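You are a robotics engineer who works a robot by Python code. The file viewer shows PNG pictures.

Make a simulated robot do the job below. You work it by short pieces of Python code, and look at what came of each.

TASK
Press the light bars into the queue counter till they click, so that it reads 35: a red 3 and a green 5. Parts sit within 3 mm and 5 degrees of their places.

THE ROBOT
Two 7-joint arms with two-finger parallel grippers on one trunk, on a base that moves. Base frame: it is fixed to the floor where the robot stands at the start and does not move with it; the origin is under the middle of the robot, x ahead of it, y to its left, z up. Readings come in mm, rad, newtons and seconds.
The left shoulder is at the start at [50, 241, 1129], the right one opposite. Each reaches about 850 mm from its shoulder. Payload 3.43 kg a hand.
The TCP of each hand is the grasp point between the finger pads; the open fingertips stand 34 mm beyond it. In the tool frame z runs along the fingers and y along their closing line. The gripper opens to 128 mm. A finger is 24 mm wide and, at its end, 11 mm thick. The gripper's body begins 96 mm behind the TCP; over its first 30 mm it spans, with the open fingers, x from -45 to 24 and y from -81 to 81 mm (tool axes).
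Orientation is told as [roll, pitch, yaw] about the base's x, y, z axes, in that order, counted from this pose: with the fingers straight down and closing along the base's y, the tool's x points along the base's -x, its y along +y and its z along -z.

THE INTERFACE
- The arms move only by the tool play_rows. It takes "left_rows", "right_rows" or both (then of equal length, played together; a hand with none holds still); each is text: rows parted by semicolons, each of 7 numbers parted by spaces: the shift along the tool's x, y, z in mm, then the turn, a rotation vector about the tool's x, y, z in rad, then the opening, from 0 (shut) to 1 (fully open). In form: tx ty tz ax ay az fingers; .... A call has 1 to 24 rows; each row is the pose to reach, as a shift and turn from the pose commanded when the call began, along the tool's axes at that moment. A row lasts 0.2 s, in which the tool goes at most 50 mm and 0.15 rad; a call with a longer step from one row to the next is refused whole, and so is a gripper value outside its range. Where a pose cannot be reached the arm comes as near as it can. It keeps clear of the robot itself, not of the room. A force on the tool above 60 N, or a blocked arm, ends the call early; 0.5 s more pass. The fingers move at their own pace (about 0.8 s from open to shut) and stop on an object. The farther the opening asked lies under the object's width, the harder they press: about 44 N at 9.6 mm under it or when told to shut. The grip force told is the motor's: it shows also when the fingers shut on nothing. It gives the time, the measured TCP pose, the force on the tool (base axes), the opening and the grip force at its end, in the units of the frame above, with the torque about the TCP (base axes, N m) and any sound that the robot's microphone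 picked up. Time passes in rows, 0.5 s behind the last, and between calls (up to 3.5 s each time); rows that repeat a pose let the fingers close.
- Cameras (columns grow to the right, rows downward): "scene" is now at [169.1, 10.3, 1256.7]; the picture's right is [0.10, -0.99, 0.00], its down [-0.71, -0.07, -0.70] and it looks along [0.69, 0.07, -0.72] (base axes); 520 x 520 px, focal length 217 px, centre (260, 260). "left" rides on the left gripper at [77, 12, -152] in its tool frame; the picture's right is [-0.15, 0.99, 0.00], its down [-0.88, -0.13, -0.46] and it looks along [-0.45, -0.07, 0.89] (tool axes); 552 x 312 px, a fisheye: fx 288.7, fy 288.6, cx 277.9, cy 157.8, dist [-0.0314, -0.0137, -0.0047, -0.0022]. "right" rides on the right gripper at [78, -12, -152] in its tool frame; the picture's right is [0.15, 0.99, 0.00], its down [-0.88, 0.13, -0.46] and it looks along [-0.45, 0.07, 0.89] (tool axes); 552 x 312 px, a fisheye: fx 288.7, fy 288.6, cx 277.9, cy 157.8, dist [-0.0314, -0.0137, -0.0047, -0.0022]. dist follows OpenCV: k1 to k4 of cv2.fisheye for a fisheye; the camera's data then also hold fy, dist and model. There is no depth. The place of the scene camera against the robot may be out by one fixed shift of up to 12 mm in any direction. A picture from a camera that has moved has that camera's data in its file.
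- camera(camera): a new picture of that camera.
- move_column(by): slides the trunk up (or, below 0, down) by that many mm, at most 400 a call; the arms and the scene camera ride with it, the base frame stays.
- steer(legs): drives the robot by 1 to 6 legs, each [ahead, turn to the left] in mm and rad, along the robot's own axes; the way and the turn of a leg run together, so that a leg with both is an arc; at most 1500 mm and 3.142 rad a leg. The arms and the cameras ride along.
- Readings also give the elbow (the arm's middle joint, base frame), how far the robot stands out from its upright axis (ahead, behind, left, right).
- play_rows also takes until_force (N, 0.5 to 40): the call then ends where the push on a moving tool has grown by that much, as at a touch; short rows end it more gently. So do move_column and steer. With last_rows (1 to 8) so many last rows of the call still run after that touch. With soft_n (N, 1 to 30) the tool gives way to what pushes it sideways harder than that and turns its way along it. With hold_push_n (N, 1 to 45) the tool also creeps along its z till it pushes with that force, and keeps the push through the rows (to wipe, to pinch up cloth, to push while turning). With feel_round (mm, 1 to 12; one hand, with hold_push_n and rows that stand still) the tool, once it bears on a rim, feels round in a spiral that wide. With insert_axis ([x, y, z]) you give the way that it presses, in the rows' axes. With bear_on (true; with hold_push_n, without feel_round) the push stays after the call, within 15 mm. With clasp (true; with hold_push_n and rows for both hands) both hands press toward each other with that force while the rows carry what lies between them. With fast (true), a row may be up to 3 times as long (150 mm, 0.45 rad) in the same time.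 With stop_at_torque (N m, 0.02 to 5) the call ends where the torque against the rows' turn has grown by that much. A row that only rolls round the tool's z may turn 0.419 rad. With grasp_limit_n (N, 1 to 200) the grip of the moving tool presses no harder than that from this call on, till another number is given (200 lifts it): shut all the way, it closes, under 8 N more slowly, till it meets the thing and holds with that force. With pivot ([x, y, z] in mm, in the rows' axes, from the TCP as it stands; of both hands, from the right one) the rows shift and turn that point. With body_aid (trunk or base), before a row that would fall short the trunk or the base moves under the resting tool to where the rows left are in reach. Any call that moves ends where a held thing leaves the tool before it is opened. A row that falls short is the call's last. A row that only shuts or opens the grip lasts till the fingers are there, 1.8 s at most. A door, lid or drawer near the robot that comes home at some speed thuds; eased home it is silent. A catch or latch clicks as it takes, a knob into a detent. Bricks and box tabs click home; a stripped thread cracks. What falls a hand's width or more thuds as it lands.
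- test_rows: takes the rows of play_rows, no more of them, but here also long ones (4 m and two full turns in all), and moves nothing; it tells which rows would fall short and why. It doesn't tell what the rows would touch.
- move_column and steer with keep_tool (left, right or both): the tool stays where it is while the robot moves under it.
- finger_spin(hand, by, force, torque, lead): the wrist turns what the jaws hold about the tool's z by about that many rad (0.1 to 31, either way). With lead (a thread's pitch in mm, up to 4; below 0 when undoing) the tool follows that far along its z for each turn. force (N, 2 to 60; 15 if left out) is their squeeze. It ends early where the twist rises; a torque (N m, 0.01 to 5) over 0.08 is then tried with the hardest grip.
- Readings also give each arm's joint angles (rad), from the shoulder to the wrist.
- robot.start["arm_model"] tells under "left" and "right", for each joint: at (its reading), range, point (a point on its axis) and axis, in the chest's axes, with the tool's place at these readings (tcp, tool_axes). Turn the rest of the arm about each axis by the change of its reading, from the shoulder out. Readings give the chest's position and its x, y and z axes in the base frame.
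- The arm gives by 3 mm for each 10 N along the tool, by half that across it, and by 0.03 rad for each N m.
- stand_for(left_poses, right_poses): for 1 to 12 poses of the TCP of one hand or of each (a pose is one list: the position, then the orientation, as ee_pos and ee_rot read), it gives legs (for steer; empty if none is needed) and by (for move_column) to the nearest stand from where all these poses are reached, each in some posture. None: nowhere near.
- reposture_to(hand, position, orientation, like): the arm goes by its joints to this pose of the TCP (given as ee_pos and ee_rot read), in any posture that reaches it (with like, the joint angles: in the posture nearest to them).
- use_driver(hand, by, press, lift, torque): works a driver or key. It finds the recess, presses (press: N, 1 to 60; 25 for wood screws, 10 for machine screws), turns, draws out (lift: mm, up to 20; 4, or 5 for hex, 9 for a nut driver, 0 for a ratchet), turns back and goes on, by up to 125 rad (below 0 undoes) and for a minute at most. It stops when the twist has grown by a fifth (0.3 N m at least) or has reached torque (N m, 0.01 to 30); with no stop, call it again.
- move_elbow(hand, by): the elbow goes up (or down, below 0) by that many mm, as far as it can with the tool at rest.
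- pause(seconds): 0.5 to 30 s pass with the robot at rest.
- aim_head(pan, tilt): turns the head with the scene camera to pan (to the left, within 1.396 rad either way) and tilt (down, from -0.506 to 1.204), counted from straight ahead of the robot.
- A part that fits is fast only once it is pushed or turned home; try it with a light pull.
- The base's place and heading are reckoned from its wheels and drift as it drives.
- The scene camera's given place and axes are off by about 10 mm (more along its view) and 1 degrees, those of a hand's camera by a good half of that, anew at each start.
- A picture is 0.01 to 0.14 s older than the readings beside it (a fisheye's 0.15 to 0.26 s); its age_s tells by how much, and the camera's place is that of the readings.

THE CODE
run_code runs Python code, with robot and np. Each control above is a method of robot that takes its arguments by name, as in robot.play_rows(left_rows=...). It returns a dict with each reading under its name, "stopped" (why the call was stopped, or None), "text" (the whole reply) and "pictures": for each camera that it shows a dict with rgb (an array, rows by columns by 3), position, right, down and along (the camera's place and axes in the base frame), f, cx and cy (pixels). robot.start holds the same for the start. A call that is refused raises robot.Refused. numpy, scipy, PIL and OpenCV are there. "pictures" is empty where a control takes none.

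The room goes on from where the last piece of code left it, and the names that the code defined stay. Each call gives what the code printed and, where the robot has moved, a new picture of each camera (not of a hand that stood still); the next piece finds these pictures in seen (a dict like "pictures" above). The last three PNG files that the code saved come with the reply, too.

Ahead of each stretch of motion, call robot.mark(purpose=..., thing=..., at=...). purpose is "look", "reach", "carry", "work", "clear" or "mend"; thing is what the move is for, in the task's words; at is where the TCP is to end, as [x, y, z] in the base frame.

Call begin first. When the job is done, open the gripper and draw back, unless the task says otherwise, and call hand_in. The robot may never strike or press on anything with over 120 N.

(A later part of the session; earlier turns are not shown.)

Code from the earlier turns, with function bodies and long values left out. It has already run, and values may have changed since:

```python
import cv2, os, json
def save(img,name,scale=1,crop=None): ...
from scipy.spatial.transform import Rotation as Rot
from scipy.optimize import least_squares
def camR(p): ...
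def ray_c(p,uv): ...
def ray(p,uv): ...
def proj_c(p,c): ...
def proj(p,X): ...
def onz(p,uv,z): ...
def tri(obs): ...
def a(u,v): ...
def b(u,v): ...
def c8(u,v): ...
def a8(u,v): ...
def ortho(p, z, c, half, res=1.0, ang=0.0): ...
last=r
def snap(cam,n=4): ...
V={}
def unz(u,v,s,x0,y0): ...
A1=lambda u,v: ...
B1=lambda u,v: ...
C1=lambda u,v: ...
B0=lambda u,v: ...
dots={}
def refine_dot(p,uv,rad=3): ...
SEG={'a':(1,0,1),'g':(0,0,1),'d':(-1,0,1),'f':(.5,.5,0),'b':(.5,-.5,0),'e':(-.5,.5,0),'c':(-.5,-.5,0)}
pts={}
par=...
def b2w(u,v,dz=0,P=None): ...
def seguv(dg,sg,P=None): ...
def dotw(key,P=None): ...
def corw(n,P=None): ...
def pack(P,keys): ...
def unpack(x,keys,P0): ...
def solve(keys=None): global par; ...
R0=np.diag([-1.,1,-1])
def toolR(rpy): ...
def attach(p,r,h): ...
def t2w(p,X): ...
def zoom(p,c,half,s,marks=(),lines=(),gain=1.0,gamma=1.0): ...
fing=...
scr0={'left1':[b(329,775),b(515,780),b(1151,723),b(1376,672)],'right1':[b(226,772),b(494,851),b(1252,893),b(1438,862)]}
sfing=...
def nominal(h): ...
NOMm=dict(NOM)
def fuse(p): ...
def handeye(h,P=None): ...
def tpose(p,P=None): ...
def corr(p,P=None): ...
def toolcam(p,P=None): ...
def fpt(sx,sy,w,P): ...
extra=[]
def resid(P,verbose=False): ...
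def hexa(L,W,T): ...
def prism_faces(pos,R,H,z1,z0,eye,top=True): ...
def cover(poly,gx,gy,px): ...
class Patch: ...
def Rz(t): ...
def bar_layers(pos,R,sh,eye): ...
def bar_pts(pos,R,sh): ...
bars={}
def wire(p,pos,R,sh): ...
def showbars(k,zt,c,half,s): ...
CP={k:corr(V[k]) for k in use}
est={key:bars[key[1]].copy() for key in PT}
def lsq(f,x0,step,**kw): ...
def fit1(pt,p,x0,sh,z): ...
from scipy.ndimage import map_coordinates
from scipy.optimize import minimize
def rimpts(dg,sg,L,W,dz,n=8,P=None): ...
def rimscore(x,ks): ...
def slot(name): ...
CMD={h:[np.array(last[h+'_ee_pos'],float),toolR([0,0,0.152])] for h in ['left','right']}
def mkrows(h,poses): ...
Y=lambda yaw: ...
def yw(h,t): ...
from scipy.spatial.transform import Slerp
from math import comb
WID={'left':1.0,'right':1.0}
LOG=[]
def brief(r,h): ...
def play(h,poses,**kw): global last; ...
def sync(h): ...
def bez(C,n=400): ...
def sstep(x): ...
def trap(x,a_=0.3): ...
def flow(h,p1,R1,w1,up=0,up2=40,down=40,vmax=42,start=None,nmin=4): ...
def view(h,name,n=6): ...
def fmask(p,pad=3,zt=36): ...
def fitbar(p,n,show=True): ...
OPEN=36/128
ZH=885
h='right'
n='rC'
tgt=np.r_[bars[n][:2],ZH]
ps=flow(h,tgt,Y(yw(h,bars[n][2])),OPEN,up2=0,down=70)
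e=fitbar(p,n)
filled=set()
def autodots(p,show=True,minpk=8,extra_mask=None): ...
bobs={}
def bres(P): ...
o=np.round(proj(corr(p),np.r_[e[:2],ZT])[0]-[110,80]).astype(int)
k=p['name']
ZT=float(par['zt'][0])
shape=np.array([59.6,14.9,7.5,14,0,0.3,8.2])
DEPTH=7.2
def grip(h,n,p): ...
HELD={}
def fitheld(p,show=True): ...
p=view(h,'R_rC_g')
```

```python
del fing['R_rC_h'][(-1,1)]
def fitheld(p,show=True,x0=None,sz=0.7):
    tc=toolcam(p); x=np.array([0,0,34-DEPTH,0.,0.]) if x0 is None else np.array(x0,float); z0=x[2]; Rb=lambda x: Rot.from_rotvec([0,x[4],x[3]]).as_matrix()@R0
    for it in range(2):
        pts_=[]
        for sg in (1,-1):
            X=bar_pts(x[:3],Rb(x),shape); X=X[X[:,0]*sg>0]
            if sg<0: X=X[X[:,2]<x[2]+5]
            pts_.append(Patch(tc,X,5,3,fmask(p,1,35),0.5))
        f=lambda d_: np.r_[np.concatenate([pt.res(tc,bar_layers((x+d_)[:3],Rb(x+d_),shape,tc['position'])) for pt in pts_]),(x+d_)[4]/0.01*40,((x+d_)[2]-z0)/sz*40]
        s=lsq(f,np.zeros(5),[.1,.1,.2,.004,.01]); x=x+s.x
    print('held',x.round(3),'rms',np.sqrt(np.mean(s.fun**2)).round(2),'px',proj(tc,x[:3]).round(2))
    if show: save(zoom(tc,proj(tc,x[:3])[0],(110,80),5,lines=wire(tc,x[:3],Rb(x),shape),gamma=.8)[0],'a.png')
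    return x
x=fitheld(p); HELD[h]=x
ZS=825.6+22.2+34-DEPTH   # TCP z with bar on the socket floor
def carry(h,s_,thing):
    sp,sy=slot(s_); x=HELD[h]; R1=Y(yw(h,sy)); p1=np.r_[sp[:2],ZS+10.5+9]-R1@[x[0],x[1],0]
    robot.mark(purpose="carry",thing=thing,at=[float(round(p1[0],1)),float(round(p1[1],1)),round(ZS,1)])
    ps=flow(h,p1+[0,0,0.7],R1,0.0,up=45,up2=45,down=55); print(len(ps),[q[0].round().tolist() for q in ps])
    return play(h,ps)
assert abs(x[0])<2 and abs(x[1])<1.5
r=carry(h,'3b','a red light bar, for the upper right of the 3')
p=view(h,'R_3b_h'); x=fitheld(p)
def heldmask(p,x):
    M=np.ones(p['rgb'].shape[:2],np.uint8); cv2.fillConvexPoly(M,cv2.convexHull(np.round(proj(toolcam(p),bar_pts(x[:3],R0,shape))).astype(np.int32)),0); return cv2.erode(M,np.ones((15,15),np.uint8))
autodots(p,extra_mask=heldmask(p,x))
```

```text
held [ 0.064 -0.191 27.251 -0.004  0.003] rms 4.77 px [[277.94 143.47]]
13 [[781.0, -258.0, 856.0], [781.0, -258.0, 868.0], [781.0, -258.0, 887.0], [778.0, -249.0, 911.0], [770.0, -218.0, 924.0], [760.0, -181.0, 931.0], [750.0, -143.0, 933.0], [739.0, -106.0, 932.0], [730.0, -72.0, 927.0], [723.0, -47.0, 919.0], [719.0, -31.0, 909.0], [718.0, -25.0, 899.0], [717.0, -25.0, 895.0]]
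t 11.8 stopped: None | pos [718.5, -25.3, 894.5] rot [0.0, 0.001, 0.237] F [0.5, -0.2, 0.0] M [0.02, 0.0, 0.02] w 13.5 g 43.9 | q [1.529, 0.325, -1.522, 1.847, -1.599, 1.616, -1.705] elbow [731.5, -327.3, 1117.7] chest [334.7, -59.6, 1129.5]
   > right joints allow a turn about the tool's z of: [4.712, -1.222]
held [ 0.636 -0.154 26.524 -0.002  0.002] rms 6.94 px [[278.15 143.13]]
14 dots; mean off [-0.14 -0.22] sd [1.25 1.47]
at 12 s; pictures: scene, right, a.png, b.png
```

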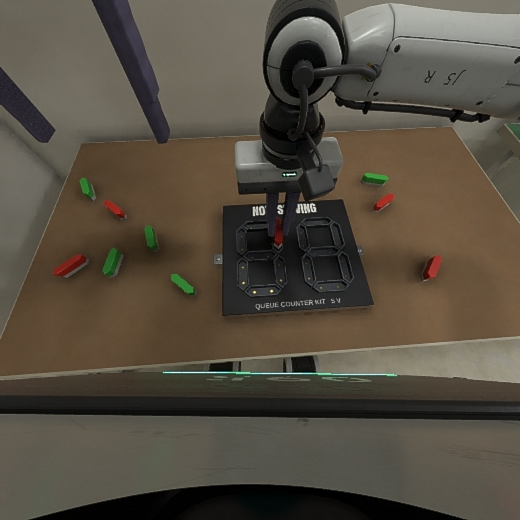

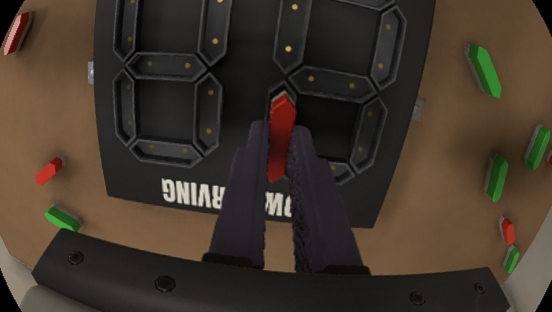

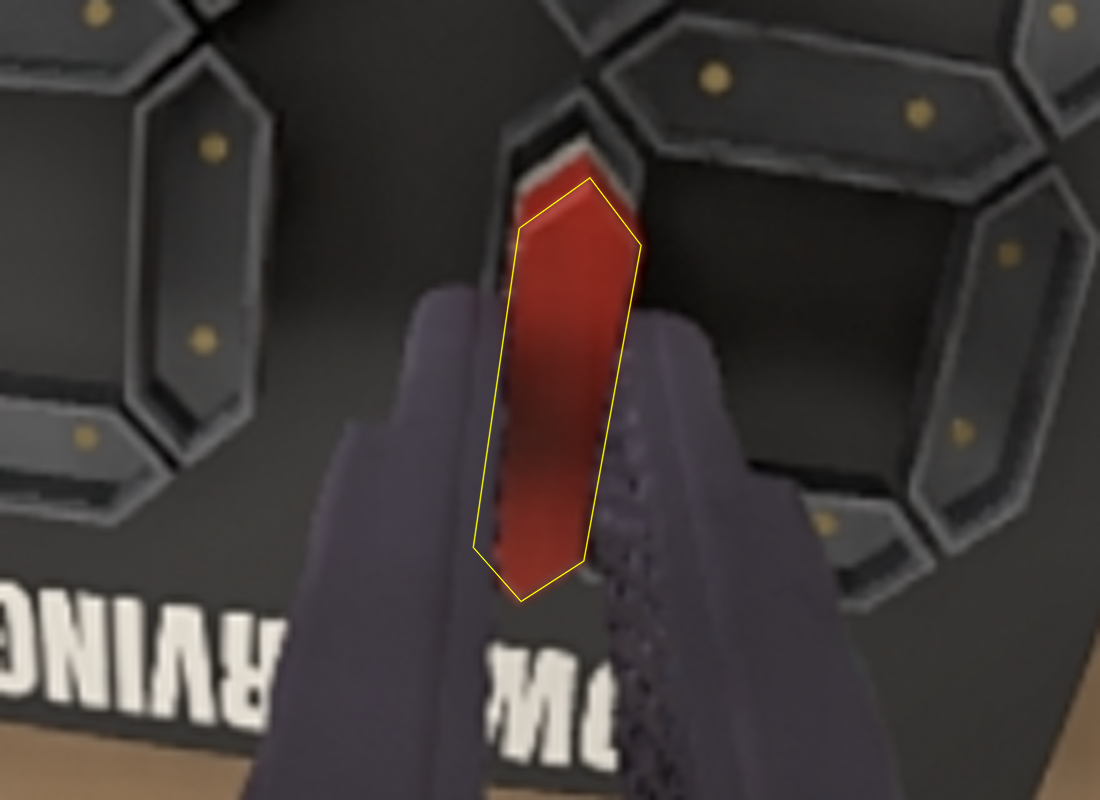

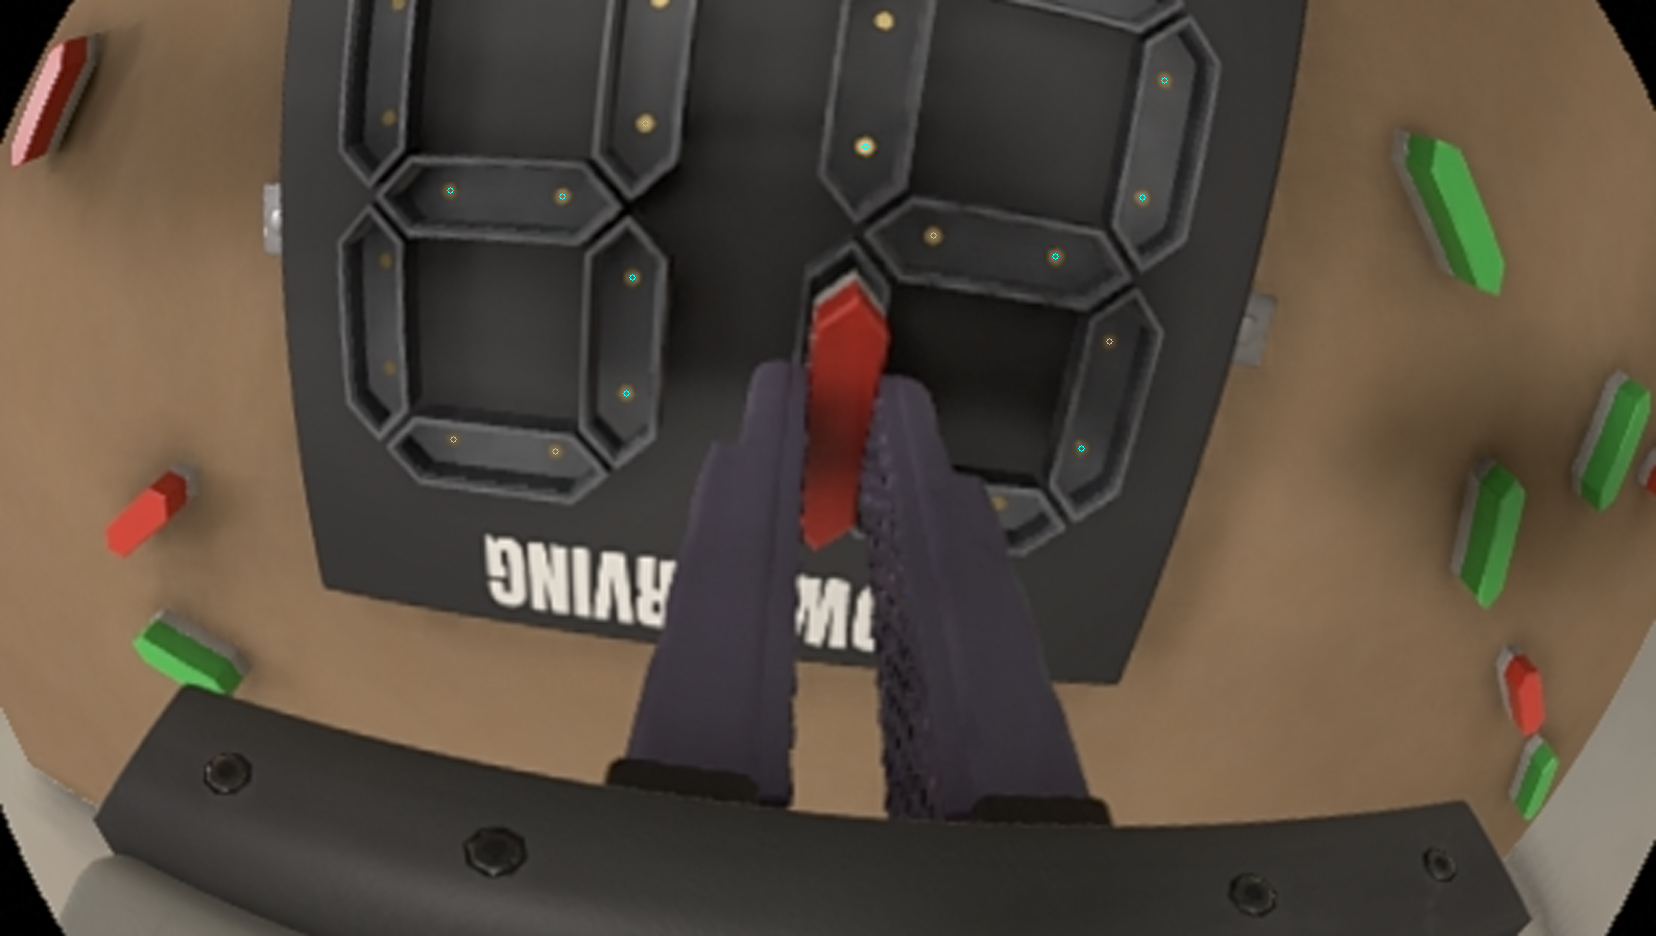

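```python
import inspect
VS=np.array([.7,.7,.7,.002,.002,.002])
def resid(P,verbose=False):
    out=[]
    for k in V:
        if not(dots.get(k) or k in pts or k in fing): continue
        p=corr(V[k],P); rr=[]
        if dots.get(k): rr.append((proj(p,[dotw(key,P) for key in dots[k]])-np.array(list(dots[k].values()))).ravel()/0.2)
        if k in pts: rr.append((proj(p,[corw(key,P) for key in pts[k]])-np.array(list(pts[k].values()))).ravel()/0.5)
        if k in fing: rr.append((proj(toolcam(V[k],P),[fpt(*key,V[k]['w'],P) for key in fing[k]])-np.array(list(fing[k].values()))).ravel()/0.5)
        if k in scr0:
            s=P['scr']; rr.append((proj(toolcam(V[k],P),[[s[0],-s[2],s[4]],[s[0],-s[1],s[3]],[s[0],s[1],s[3]],[s[0],s[2],s[4]]])-np.array(scr0[k])).ravel()/0.5)
        if k=='scene1':
            X=[]
            for (h,sx,sy) in sfing: tp,tR=tpose(V[h+'1'],P); X.append(tp+tR@fpt(sx,sy,127.8,P))
            rr.append((proj(p,X)-np.array(list(sfing.values()))).ravel()/0.7)
        if verbose and rr: print(k,[float(np.sqrt(np.mean(x**2)).round(2)) for x in rr],end='; ')
        out+=rr
    out.append(P['scene']/np.array([8,8,12,.015,.015,.015]))
    for c in ['left','right']: out.append(P[c]/np.array([5,5,7,.01,.01,.01]))
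    out.append(P['odo']/np.array([5,5,1,.01])); out.append(P['cor'][3:]/4)
    out.append((P['fing']-[12,0,0,34])/np.array([1,.7,2,.7]))
    for k in P:
        if k.startswith('v_'): out.append(P[k]/VS)
    for f in extra: out.append(f(P))
    return np.concatenate(out)
def solve(show=('left','right','board','geo','cor','fing','zt')):
    global par
    keys=list(par.keys())
    s=least_squares(lambda x:resid(unpack(x,keys,par)),pack(par,keys),loss='soft_l1',x_scale='jac',max_nfev=12)
    par=unpack(s.x,keys,par); sd=unpack(np.sqrt(np.diag(np.linalg.pinv(s.jac.T@s.jac))),keys,par)
    resid(par,True); print()
    for k in show: print(k,par[k].round(4),'+-',sd[k].round(3))
def addbars(p,names):
    for n_ in names:
        e_=fitbar(p,n_,False); bobs[(p['name'],n_)]=proj(corr(p),np.r_[e_[:2],ZT])[0]
    par['v_'+p['name']]=par.get('v_'+p['name'],np.zeros(6))
addbars(p,['gC','gD','rE']); addbars(V['R_rC_g'],['rD'])
pts[p['name']]={'BR':b(325,587),'BL':b(1117,684)}
solve(); print(par['v_R_3b_h'])
def rimfit(p,mask,socks):
    cp=corr(p); lum=p['rgbf'].mean(2)
    def X_(x): return np.vstack([rimpts(s_[0],s_[1],*x[:3]) for s_ in socks])+[x[3],x[4],0]
    x0=np.array([65,18.9,10.5,0,0]); uv=proj(cp,X_(x0)); ok=(uv[:,1]>4)&(uv[:,1]<225)&(uv[:,0]>20)&(uv[:,0]<530); ok[ok]=mask[uv[ok,1].astype(int),uv[ok,0].astype(int)]>0
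    from scipy.ndimage import gaussian_laplace
    Lp=gaussian_laplace(lum.astype(float),1.2)
    s=minimize(lambda x: map_coordinates(Lp,proj(cp,X_(x))[ok].T[::-1],order=1).mean(),x0,method='Nelder-Mead',options={'initial_simplex':np.vstack([x0,x0+np.eye(5)*.5])}); return s.x
print('rim',rimfit(p,fmask(p)*heldmask(p,x),['3g','3c','3f','3e','5f','5g','5a','5e','5b']).round(2))
def offset(h,p,s_,x):
    tp,tR=tpose(p); sp,sy=slot(s_); Rb=tR@Rot.from_rotvec([0,x[4],x[3]]).as_matrix()@R0
    bot=tp+tR@x[:3]+Rb@[0,0,-22.2]; ang=np.arctan2(Rb[1,0],Rb[0,0]); da=(sy-ang+np.pi/2)%np.pi-np.pi/2
    d_=sp-bot; print('to go (along,across,z)',(Rz(sy).T@d_).round(2),'turn',round(da,4),'tilt',Rb[:2,2].round(4),'tp',tp.round(2),'cmd',CMD[h][0].round(2))
    return d_,da
d_,da=offset(h,p,'3b',x); offset(h,p,'3b',HELD[h])
```

```text
gC was [596.024 140.441   1.086] now [593.77  136.954   1.104] rms 3.39
gD was [686.464 241.5     0.533] now [681.576 239.34    0.547] rms 4.05
rE was [ 866.145 -259.532    2.375] now [ 867.461 -253.344    2.39 ] rms 5.9
rD was [ 711.974 -342.429    2.661] now [ 712.236 -342.596    2.666] rms 6.01
scene1 [0.58, 0.56, 0.55]; left1 [0.85, 0.52, 0.39, 0.51]; right1 [1.0, 0.73, 0.42, 0.3]; scene0 [0.58]; left0 [0.64]; right0 [1.28, 0.64]; R_rC_h [0.34, 0.17]; R_rC_g [0.16]; R_3b_h [0.25, 0.47]; 
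left [ 1.274  -2.3481 -4.4707 -0.0171 -0.0028 -0.0036] +- [0.796 0.269 0.947 0.002 0.001 0.002]
right [-3.6023 -0.862  11.448   0.0054  0.0111  0.0039] +- [0.773 0.31  0.932 0.002 0.002 0.001]
board [688.6754 -59.3004 825.4793   0.2323] +- [0.784 0.376 1.027 0.002]
geo [ 71.8357  71.8692 125.7114  31.9802] +- [0.143 0.154 0.231 0.085]
cor [ 137.5221 -110.0671  138.4521   -3.2961] +- [0.521 0.534 0.385 0.685]
fing [11.5656 -0.084   0.9201 34.0293] +- [0.15  0.67  0.221 0.693]
zt [823.752] +- [1.084]
[-0.06873027 -0.06156152  2.06919684 -0.00168807 -0.00058762 -0.01695745]
rim [65.57 18.99 10.07 -0.06 -0.07]
to go (along,across,z) [ -0.36  -0.04 -22.46] turn 0.0107 tilt [0.003  0.0016] tp [718.46 -24.36 896.66] cmd [717.4  -24.67 894.8 ]
to go (along,across,z) [ -0.9    0.01 -21.73] turn 0.009 tilt [0.0044 0.0019] tp [718.46 -24.36 896.66] cmd [717.4  -24.67 894.8 ]
at 12 s; pictures: none, as the robot has not moved
```

```python
VS=np.array([1,1,1,.003,.003,.007]); solve(); ZT=float(par['zt'][0])
for k in par:
    if k.startswith('v_'): print(k,par[k].round(4))
xm=(x+HELD[h])/2; d_,da=offset(h,p,'3b',xm)
p0=CMD[h][0]+[d_[0],d_[1],0]; R1=Rz(da)@CMD[h][1]
ps=[(p0+[0,0,-dz],R1,0) for dz in (3,7,11,15,18,21,23,25,27)]
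z_before=last[h+'_ee_pos'][2]
r=play(h,ps,until_force=5); print('went',z_before-r[h+'_ee_pos'][2])
def locate(p,x=None,show=False):
    m=None if x is None else heldmask(p,x); k='v_'+p['name']
    for it in range(2):
        autodots(p,show and it==1,extra_mask=m); D=dots[p['name']]; X=[dotw(key) for key in D]; U=np.array(list(D.values()))
        f=lambda e:np.r_[(proj(corr(p,{**par,k:e}),X)-U).ravel()/.2,e/VS]
        s=least_squares(f,par[k],loss='soft_l1',x_scale=VS); par[k]=s.x
    print('view corr',par[k].round(4))
p=view(h,'R_3b_t'); x=fitheld(p); locate(p,x); offset(h,p,'3b',x)
```

```text
scene1 [0.58, 0.55, 0.53]; left1 [0.85, 0.52, 0.39, 0.48]; right1 [1.0, 0.7, 0.39, 0.25]; scene0 [0.53]; left0 [0.56]; right0 [1.27, 0.63]; R_rC_h [0.27, 0.16]; R_rC_g [0.07]; R_3b_h [0.25, 0.45]; 
left [ 1.21   -2.3029 -4.4956 -0.0166 -0.003  -0.0037] +- [0.832 0.324 0.975 0.002 0.002 0.002]
right [-3.698  -0.9914 11.4925  0.006   0.0119  0.0036] +- [0.806 0.371 0.956 0.002 0.002 0.002]
board [688.6551 -59.2438 825.4811   0.2315] +- [0.851 0.499 1.103 0.002]
geo [ 71.8271  71.8739 125.7168  31.9827] +- [0.172 0.182 0.288 0.095]
cor [ 137.4839 -110.0725  138.4274   -3.254 ] +- [0.545 0.557 0.419 0.691]
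fing [11.5648 -0.0422  0.9068 34.0335] +- [0.149 0.675 0.228 0.694]
zt [823.7884] +- [1.15]
v_left1 [ 0.1863  0.2564 -0.0627  0.0001 -0.001  -0.0009]
v_right1 [-0.4442  0.0023 -0.2158 -0.0004 -0.0003 -0.003 ]
v_right0 [ 0.437   0.1987 -0.3156 -0.0003 -0.0001  0.0002]
v_R_rC_h [ 0.7337 -0.1191  0.1569  0.0001  0.0002  0.0027]
v_R_rC_g [ 0.0457 -0.0894 -0.3618 -0.0002 -0.0002  0.0001]
v_R_3b_h [-0.057   0.0058  2.1602 -0.0024 -0.0012 -0.0185]
to go (along,across,z) [ -0.67  -0.01 -22.19] turn 0.0107 tilt [0.0031 0.0024] tp [718.47 -24.29 896.75] cmd [717.4  -24.67 894.8 ]
t 13.3 stopped: stopped in row 5 (right hand): the force on the tool changed by as much as was asked; the commanded pose now lies on the row's line, as far along as the tool got | pos [718.2, -25.6, 882.4] rot [-0.001, 0.001, 0.244] F [0.5, -1.0, -3.3] M [-0.02, -0.04, -0.01] w 13.5 g 43.9 | q [1.51, 0.326, -1.539, 1.85, -1.623, 1.599, -1.71] elbow [728.4, -326.1, 1114.5] chest [334.9, -59.5, 1129.4]
   > right joints allow a turn about the tool's z of: [4.712, -1.222]
   > stopped in row 5 (right hand): the force on the tool changed by as much as was asked; the commanded pose now lies on the row's line, as far along as the tool got
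went 12.100000000000023
held [ 0.619 -0.261 26.831  0.005 -0.011] rms 5.66 px [[277.92 143.1 ]]
12 dots; mean off [-0.33  0.2 ] sd [0.18 0.18]
12 dots; mean off [0. 0.] sd [0.09 0.05]
view corr [-0.3047  0.2107  0.2736 -0.0016 -0.0002 -0.0018]
to go (along,across,z) [ 0.23  0.27 -7.94] turn -0.0061 tilt [-0.0094 -0.0007] tp [717.65 -24.68 882.45] cmd [716.75 -24.84 867.8 ]
at 13 s; pictures: scene, right, a.png
```

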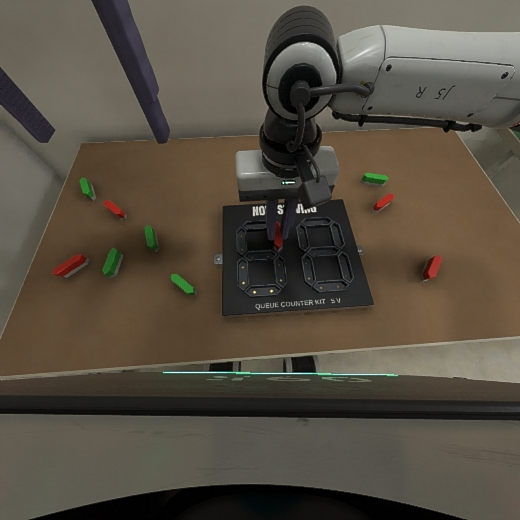

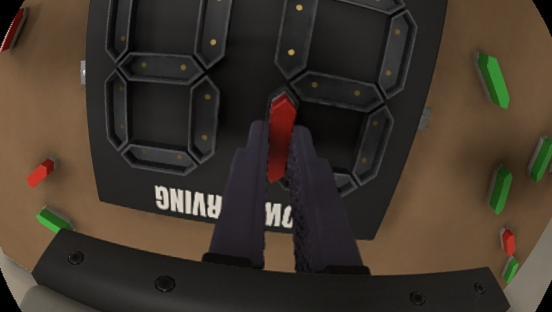

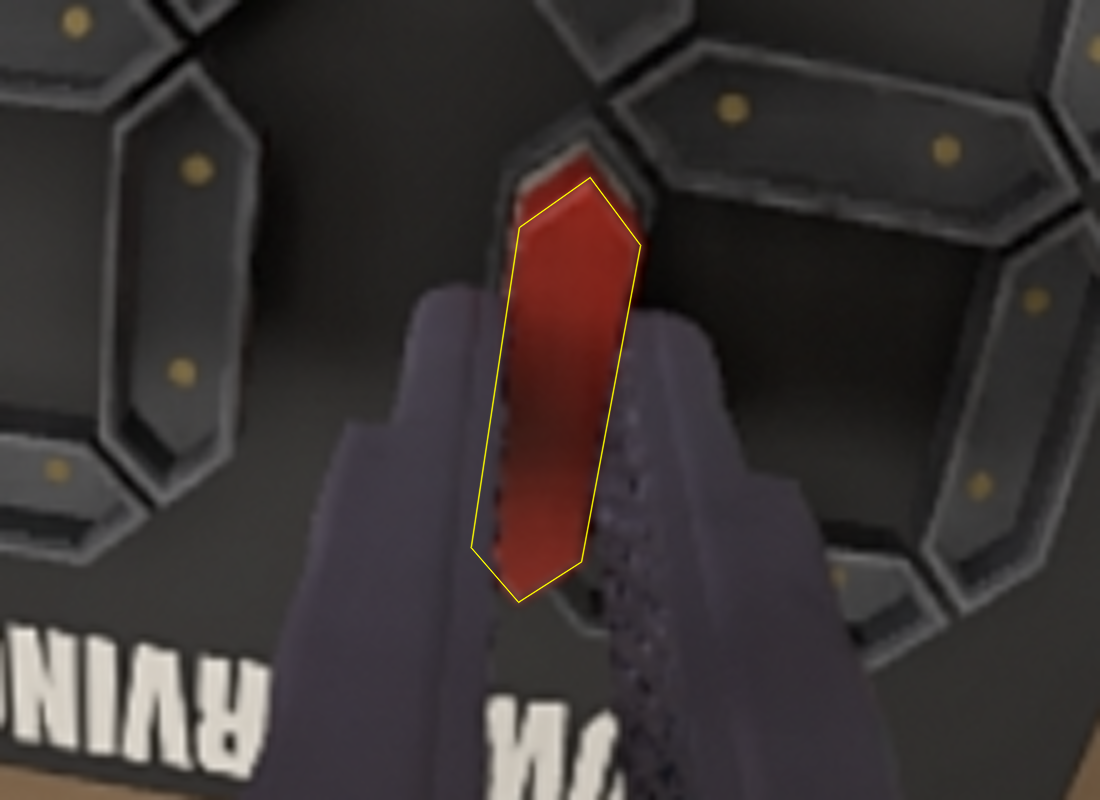

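```python
dif=np.abs(cv2.GaussianBlur(seen['right']['rgb'].astype(np.float32)-p['rgbf'],(0,0),1)); print('seen vs snap',dif.max(),seen['right']['age_s'],p['age_s'])
CMD[h][0][2]=882.7
robot.mark(purpose="work",thing="press the red light bar till it clicks",at=[717.7,-24.7,873.0])
p0,R1=CMD[h][0].copy(),CMD[h][1]
r=play(h,[(p0+[0,0,-dz],R1,0) for dz in (2,4,6,8,10,12,14,16,17.5,19)],until_force=28)
p=view(h,'R_3b_p'); x=fitheld(p); locate(p,x); offset(h,p,'3b',x)
```

```text
seen vs snap 7.0514565 0.221 0.221
t 15.7 stopped: None | pos [717.1, -25.6, 878.8] rot [-0.001, -0.001, 0.242] F [-1.3, -4.3, 26.6] M [-0.17, 0.19, 0.0] w 13.5 g 44.3 | q [1.497, 0.326, -1.548, 1.845, -1.637, 1.59, -1.716] elbow [728.5, -323.8, 1108.9] chest [333.7, -60.9, 1129.4]
   > right joints allow a turn about the tool's z of: [4.712, -1.222]
   > heard: snap
held [ 0.721 -0.111 26.909 -0.008 -0.001] rms 5.89 px [[278.17 142.94]]
12 dots; mean off [ 0.05 -0.13] sd [0.34 0.2 ]
12 dots; mean off [ 0. -0.] sd [0.07 0.09]
view corr [ 0.2559  0.0922 -0.7464 -0.0005 -0.0001 -0.0014]
to go (along,across,z) [ 0.74  0.05 -2.51] turn -0.0175 tilt [-0.0018  0.001 ] tp [717.34 -24.68 877.1 ] cmd [716.75 -24.84 863.7 ]
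at 16 s; pictures: scene, right, a.png
```

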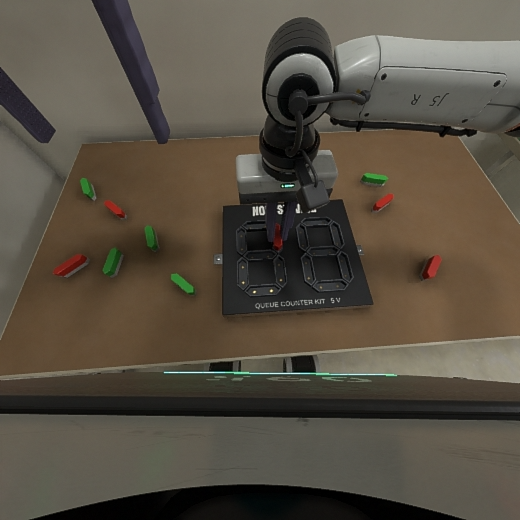

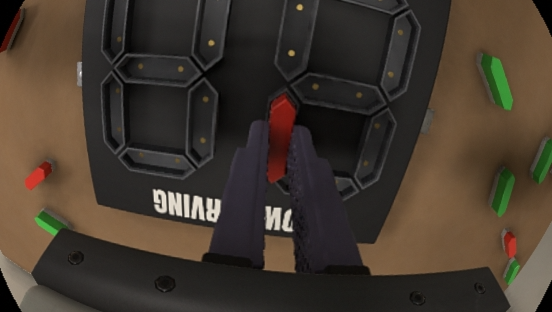

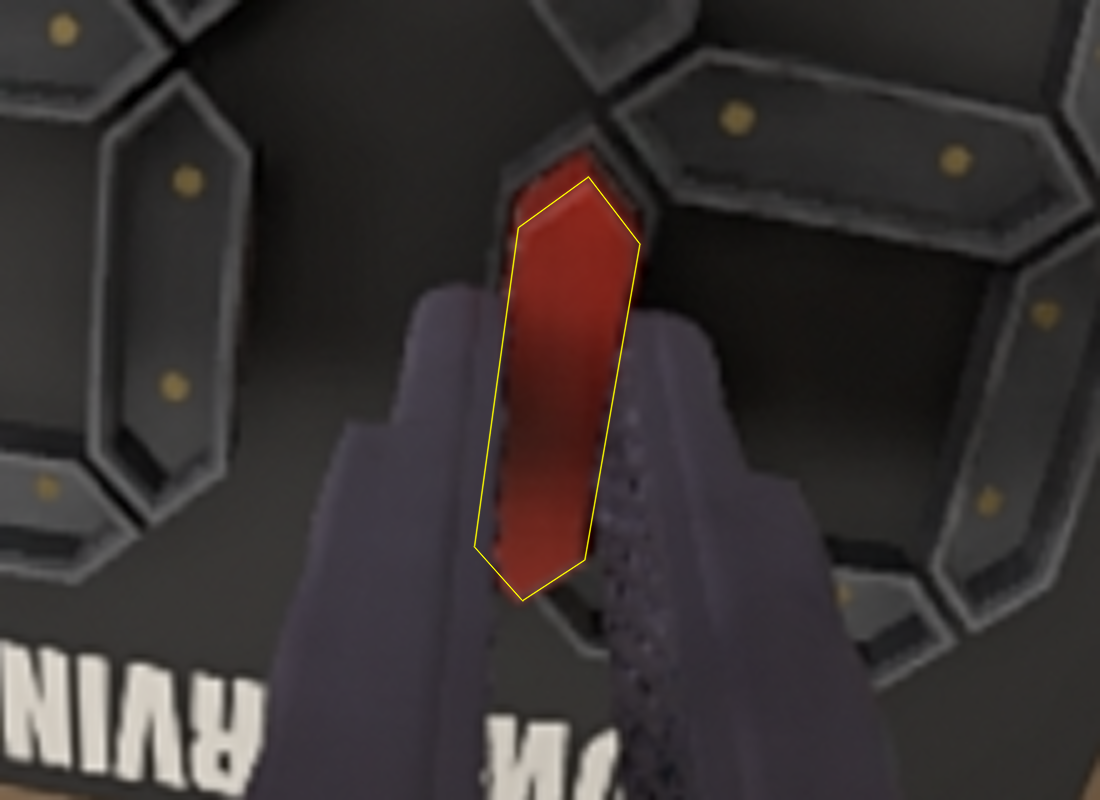

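```python
def pull(h,zseat,thing):
    p0,R1=CMD[h][0].copy(),CMD[h][1]; zt_=zseat+3.0
    robot.mark(purpose="work",thing=thing,at=[float(round(p0[0],1)),float(round(p0[1],1)),float(round(zseat,1))])
    return play(h,[(np.r_[p0[:2],p0[2]+(zt_-p0[2])*f],R1,0) for f in (.45,.85,1)])
r=pull(h,878.0,"try the red light bar with a light pull")
p=view(h,'R_3b_u'); x=fitheld(p,False); locate(p,x); offset(h,p,'3b',x)
```

```text
t 16.6 stopped: None | pos [717.2, -24.8, 880.8] rot [-0.003, 0.001, 0.242] F [0.1, -2.3, -7.1] M [-0.13, -0.01, 0.02] w 13.5 g 44.3 | q [1.506, 0.323, -1.543, 1.848, -1.627, 1.599, -1.71] elbow [732.1, -321.4, 1110.7] chest [335.4, -60.4, 1129.6]
   > right joints allow a turn about the tool's z of: [4.712, -1.222]
held [ 0.813 -0.095 26.917 -0.008  0.   ] rms 6.61 px [[278.22 142.8 ]]
12 dots; mean off [0.21 0.42] sd [0.97 0.44]
12 dots; mean off [-0.  0.] sd [0.07 0.08]
view corr [ 0.2644  0.19   -2.4677 -0.0027  0.0005 -0.0003]
to go (along,across,z) [ 0.82  0.06 -3.43] turn -0.0181 tilt [0.0024 0.0062] tp [717.52 -24.45 878.02] cmd [716.75 -24.84 881.  ]
at 17 s; pictures: scene
```

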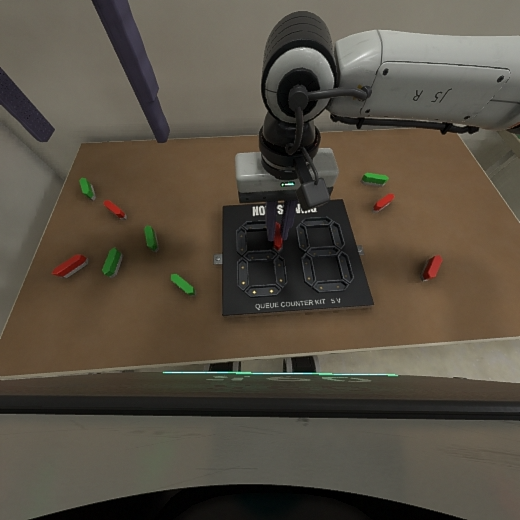

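```python
def fitseat(p,s_,show=False):
    cp=corr(p); sp,sy=slot(s_); x=np.r_[sp[:2],850.,sy]
    pt=Patch(cp,bar_pts(x[:3],Rz(x[3]),shape-[0,0,0,0,0,0,8]),2,2,fmask(p,1,35),0.5)
    f=lambda d_: pt.res(cp,bar_layers((x+d_)[:3],Rz((x+d_)[3]),shape,cp['position'])[:1])
    s=lsq(f,np.zeros(4),[.1,.1,.2,.004]); y=x+s.x
    s2=lsq(lambda z:f(np.r_[0,0,z,0]),np.zeros(1),[.2])
    print('seat',s_,'off',(Rz(sy).T@np.r_[y[:2]-sp[:2],0])[:2].round(2),'top z',y[2].round(2),'deg',np.degrees(y[3]-sy).round(2),'| z alone',(850+s2.x[0]).round(2))
def release(h,s_,thing):
    p0,R1=CMD[h][0].copy(),CMD[h][1]
    robot.mark(purpose="clear",thing=thing,at=[*map(float,p0.round(1))])
    r=play(h,[(p0,R1,OPEN)]); filled.add(s_)
    p=view(h,h[0].upper()+'_'+s_+'_o',3); locate(p); fitseat(p,s_); return p
def ease(ps):
    (pa,Ra,wa),(pb,Rb,wb)=ps[-2],ps[-1]
    return ps[:-1]+[(pa+(pb-pa)*.97,Rb,wb),ps[-1]]
def reach(h,n,thing,up=25):
    tgt=np.r_[bars[n][:2],ZH]
    robot.mark(purpose="reach",thing=thing,at=[*map(float,bars[n][:2].round(1)),851.0])
    ps=ease(flow(h,tgt,Y(yw(h,bars[n][2])),OPEN,up=up,up2=35 if up else 0,down=55)); print(len(ps))
    play(h,ps); p=view(h,h[0].upper()+'_'+n+'_h'); e=fitbar(p,n); return p
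for n_ in bars: bars[n_][:2]=par['b_'+n_]
p=release(h,'3b','the red light bar in the 3')
save(zoom(p,(278,140),(110,80),5,gamma=.8)[0],'b.png')
assert last[h+'_width']>25
n='rD'; p=reach(h,n,'a red light bar'); locate(p)
```

```text
t 17.5 stopped: None | pos [718.5, -24.7, 880.1] rot [-0.003, 0.001, 0.244] F [-0.4, 0.6, 0.1] M [0.0, -0.02, 0.01] w 35.7 g 0.0 | q [1.506, 0.323, -1.543, 1.847, -1.627, 1.599, -1.712] elbow [728.9, -322.6, 1113.5] chest [335.0, -60.3, 1129.8]
   > right joints allow a turn about the tool's z of: [4.712, -1.222]
10 dots; mean off [-0.11  0.03] sd [0.1  0.14]
10 dots; mean off [0. 0.] sd [0.07 0.06]
view corr [-0.0579  0.1401 -0.0447 -0.0017 -0.0003 -0.0015]
seat 3b off [-1.53 -0.6 ] top z 855.2 deg 0.67 | z alone 850.84
15
t 20.8 stopped: None | pos [712.0, -343.0, 887.0] rot [0.002, 0.001, -0.482] F [0.3, -0.2, 0.2] M [-0.01, 0.02, 0.0] w 35.7 g 0.1 | q [1.407, 1.431, -1.421, 2.262, -1.595, 1.573, -1.677] elbow [525.7, -583.7, 1122.7] chest [335.0, -60.3, 1129.8]
   > right joints allow a turn about the tool's z of: [4.538, -1.222]
rD was [ 712.126 -342.549    2.661] now [ 712.523 -343.75     2.668] rms 5.16
Traceback (most recent call last):
  File "code23", line 26, in <module>
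    n='rD'; p=reach(h,n,'a red light bar'); locate(p)
                                            ~~~~~~^^^
  File "code20", line 15, in locate
    s=least_squares(f,par[k],loss='soft_l1',x_scale=VS); par[k]=s.x
  File "code20", line 14, in <lambda>
    f=lambda e:np.r_[(proj(corr(p,{**par,k:e}),X)-U).ravel()/.2,e/VS]
                      ~~~~^^^^^^^^^^^^^^^^^^^^^^^
  File "code2", line 30, in proj
    X=np.atleast_2d(np.array(X,float)); return proj_c(p,(X-p['position'])@camR(p))
                                                         ~^~~~~~~~~~~~~~
ValueError: operands could not be broadcast together with shapes (1,0) (3,)
at 21 s; pictures: scene, right, b.png, a.png
```

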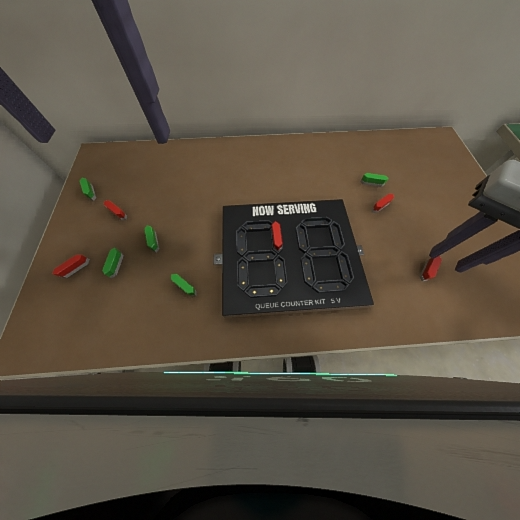

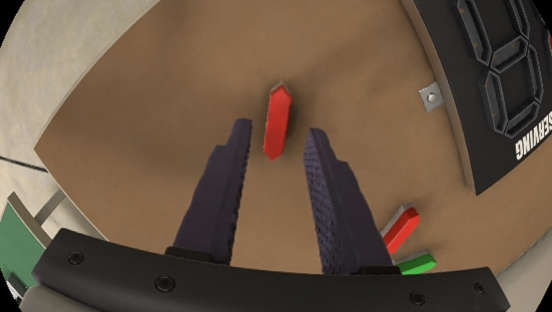

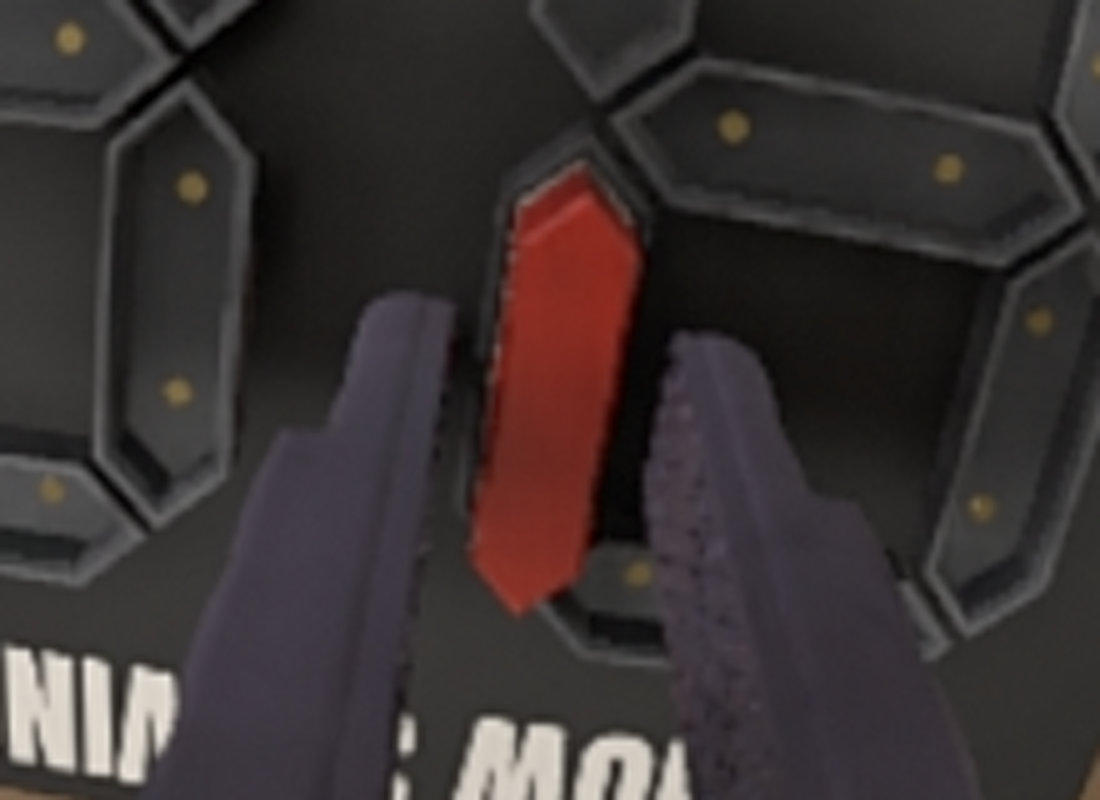

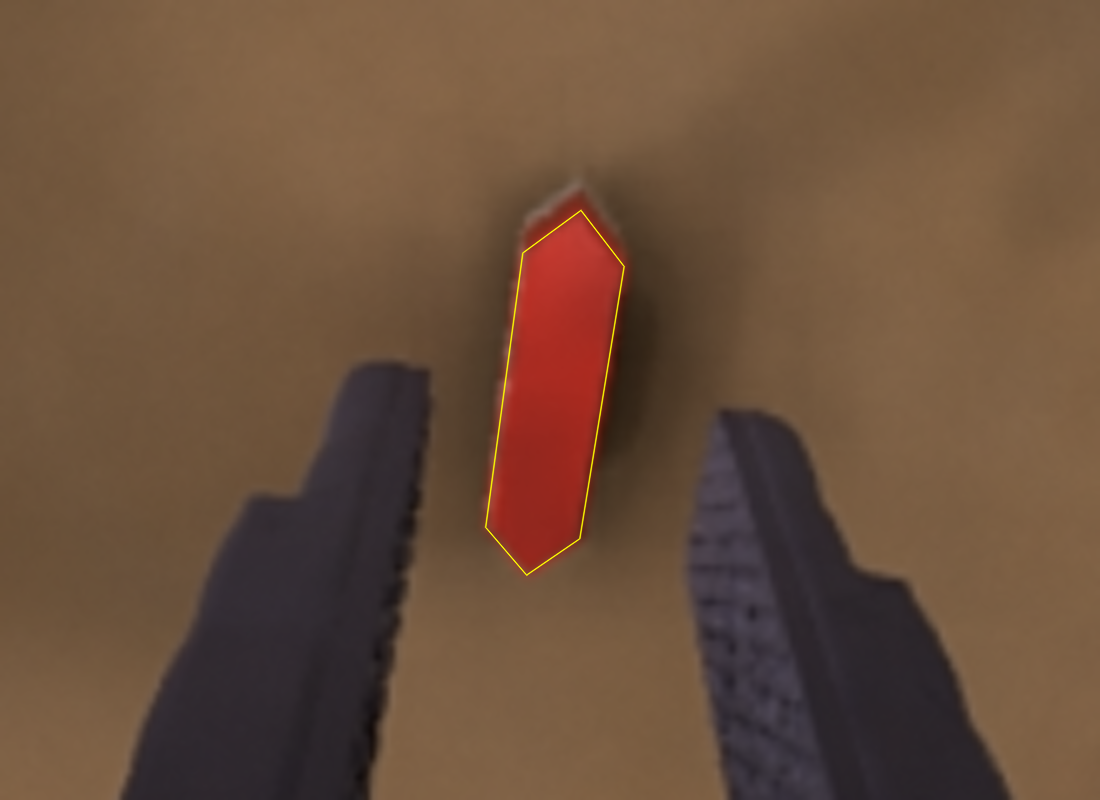

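```python
def view(h,name,n=6,free=False):
    p,_=snap(h,n); attach(p,last,h); p['pre']=False; p['name']=name; p['cmd']=(CMD[h][0].copy(),CMD[h][1].copy()); p['q']=last[h+'_joint angles']; V[name]=p; fuse(p)
    return p
DEPTH=9.0; ZS=850.5+34-DEPTH
def grip(h,n,p):
    if not dots.get(p['name']): p['fp']=p['fp'].copy(); print('fused z',p['fp'][2].round(2)); p['fp'][2]=(2*p['fp'][2]+CMD[h][0][2]-0.3)/3
    e=fitbar(p,n,False); tp,tR=tpose(p)
    want=np.r_[e[:2],ZT+34-DEPTH]; dR=Y(yw(h,e[2]))@tR.T; rv=Rot.from_matrix(dR).as_rotvec(); print('shift',(want-tp).round(2),'turn',rv.round(4))
    assert np.linalg.norm((want-tp)[:2])<6 and abs(rv[2])<0.08
    p1=CMD[h][0]+want-tp; R1=Rz(rv[2])@CMD[h][1]
    ps=flow(h,p1,R1,WID[h],up2=0,down=20,vmax=14)+[(p1,R1,0.0)]*2
    r=play(h,ps); g=view(h,h[0].upper()+'_'+n+'_g'); x=fitheld(g); HELD[h]=x
    assert 12<r[h+'_width']<15.5 and abs(x[0])<2.5 and abs(x[1])<1.5
    return g
def carry(h,s_,thing):
    sp,sy=slot(s_); x=HELD[h]; R1=Y(yw(h,sy)); p1=np.r_[sp[:2],ZS+18]-R1@[x[0],x[1],0]
    robot.mark(purpose="carry",thing=thing,at=[float(round(p1[0],1)),float(round(p1[1],1)),round(ZS,1)])
    ps=ease(flow2(h,p1,R1,0.0)); print(len(ps),[q[0].round().tolist() for q in ps])
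    play(h,ps)
    p=view(h,h[0].upper()+'_'+s_+'_h'); x=fitheld(p); locate(p,x,True); HELD[h]=(HELD[h]+x)/2; HELD[h][3:]*=0.5; offset(h,p,s_,HELD[h]); return p
def flow2(h,p1,R1,w1,up=45,up2=45,down=45,straight=10,vmax=42):
    p0,Ra,w0=CMD[h][0],CMD[h][1],WID[h]; p1=np.array(p1,float); z=np.array([0,0,1.])
    q0=p0+up*z; q1=p1+straight*z
    Pp=np.vstack([p0,bez([q0,q0+up2*z,q1+down*z,q1+down*z*.8,q1]),p1]); s=np.r_[0,np.cumsum(np.linalg.norm(np.diff(Pp,axis=0),axis=1)+1e-9)]
    sl=Slerp([0,1],Rot.from_matrix([Ra,R1])); ang=Rot.from_matrix(Ra.T@R1).magnitude()
    for n in range(6,24):
        t=np.arange(n+1)/n; ss=trap(t,.38)*s[-1]; t_up=np.interp(25,ss,t); t_dn=1-1/n
        fr=trap((t-t_up)/(t_dn-t_up),.2)
        if np.diff(ss).max()<=vmax and np.diff(fr).max()*ang<=0.14: break
    return [(np.array([np.interp(ss[i],s,Pp[:,j]) for j in range(3)]),sl(float(np.clip(fr[i],0,1))).as_matrix(),w0+(w1-w0)*fr[i]) for i in range(1,n+1)]
p=V['R_rD_h']; g=grip(h,n,p)
p=carry(h,'3c','a red light bar, for the lower right of the 3'); fitseat(p,'3b')
```

```text
fused z 887.39
rD was [ 712.126 -342.549    2.661] now [ 712.273 -343.681    2.668] rms 5.19
shift [  0.55  -1.24 -37.71] turn [-0.0045 -0.      0.0077]
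t 22.9 stopped: None | pos [713.4, -344.6, 847.7] rot [0.002, 0.003, -0.473] F [-1.0, 0.1, 0.3] M [0.0, 0.01, -0.02] w 13.5 g 44.4 | q [1.318, 1.422, -1.473, 2.243, -1.693, 1.471, -1.691] elbow [532.9, -581.0, 1112.7] chest [335.0, -60.3, 1129.8]
   > right joints allow a turn about the tool's z of: [4.538, -1.222]
held [ 0.39  -0.332 24.842  0.01   0.002] rms 4.51 px [[277.78 144.7 ]]
17 [[713.0, -344.0, 851.0], [713.0, -344.0, 860.0], [713.0, -344.0, 877.0], [712.0, -341.0, 899.0], [707.0, -316.0, 913.0], [700.0, -282.0, 922.0], [691.0, -244.0, 929.0], [683.0, -206.0, 933.0], [675.0, -167.0, 936.0], [666.0, -128.0, 937.0], [659.0, -93.0, 936.0], [653.0, -64.0, 932.0], [649.0, -45.0, 922.0], [648.0, -41.0, 907.0], [648.0, -41.0, 897.0], [648.0, -41.0, 894.0], [648.0, -41.0, 894.0]]
t 26.5 stopped: None | pos [648.6, -41.6, 895.3] rot [0.0, 0.0, 0.231] F [-0.3, 0.0, -0.6] M [-0.01, -0.01, -0.04] w 13.5 g 44.1 | q [1.532, 0.347, -1.529, 2.105, -1.588, 1.613, -1.464] elbow [727.3, -330.3, 1115.9] chest [335.1, -60.2, 1129.2]
   > right joints allow a turn about the tool's z of: [4.538, -1.396]
held [ 0.583  0.122 24.437 -0.007  0.007] rms 7.36 px [[278.55 144.78]]
10 dots; mean off [-0.    0.26] sd [0.09 0.14]
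10 dots; mean off [0. 0.] sd [0.06 0.07]
view corr [-0.2967 -0.0526  0.076  -0.0003 -0.0004  0.0012]
to go (along,across,z) [  0.18   0.11 -22.98] turn -0.0002 tilt [ 0.0031 -0.0004] tp [647.91 -41.24 895.3 ] cmd [647.83 -40.87 893.5 ]
seat 3b off [ 1.32 -0.07] top z 850.36 deg -0.45 | z alone 852.41
at 26 s; pictures: scene, right, a.png, b.png
```

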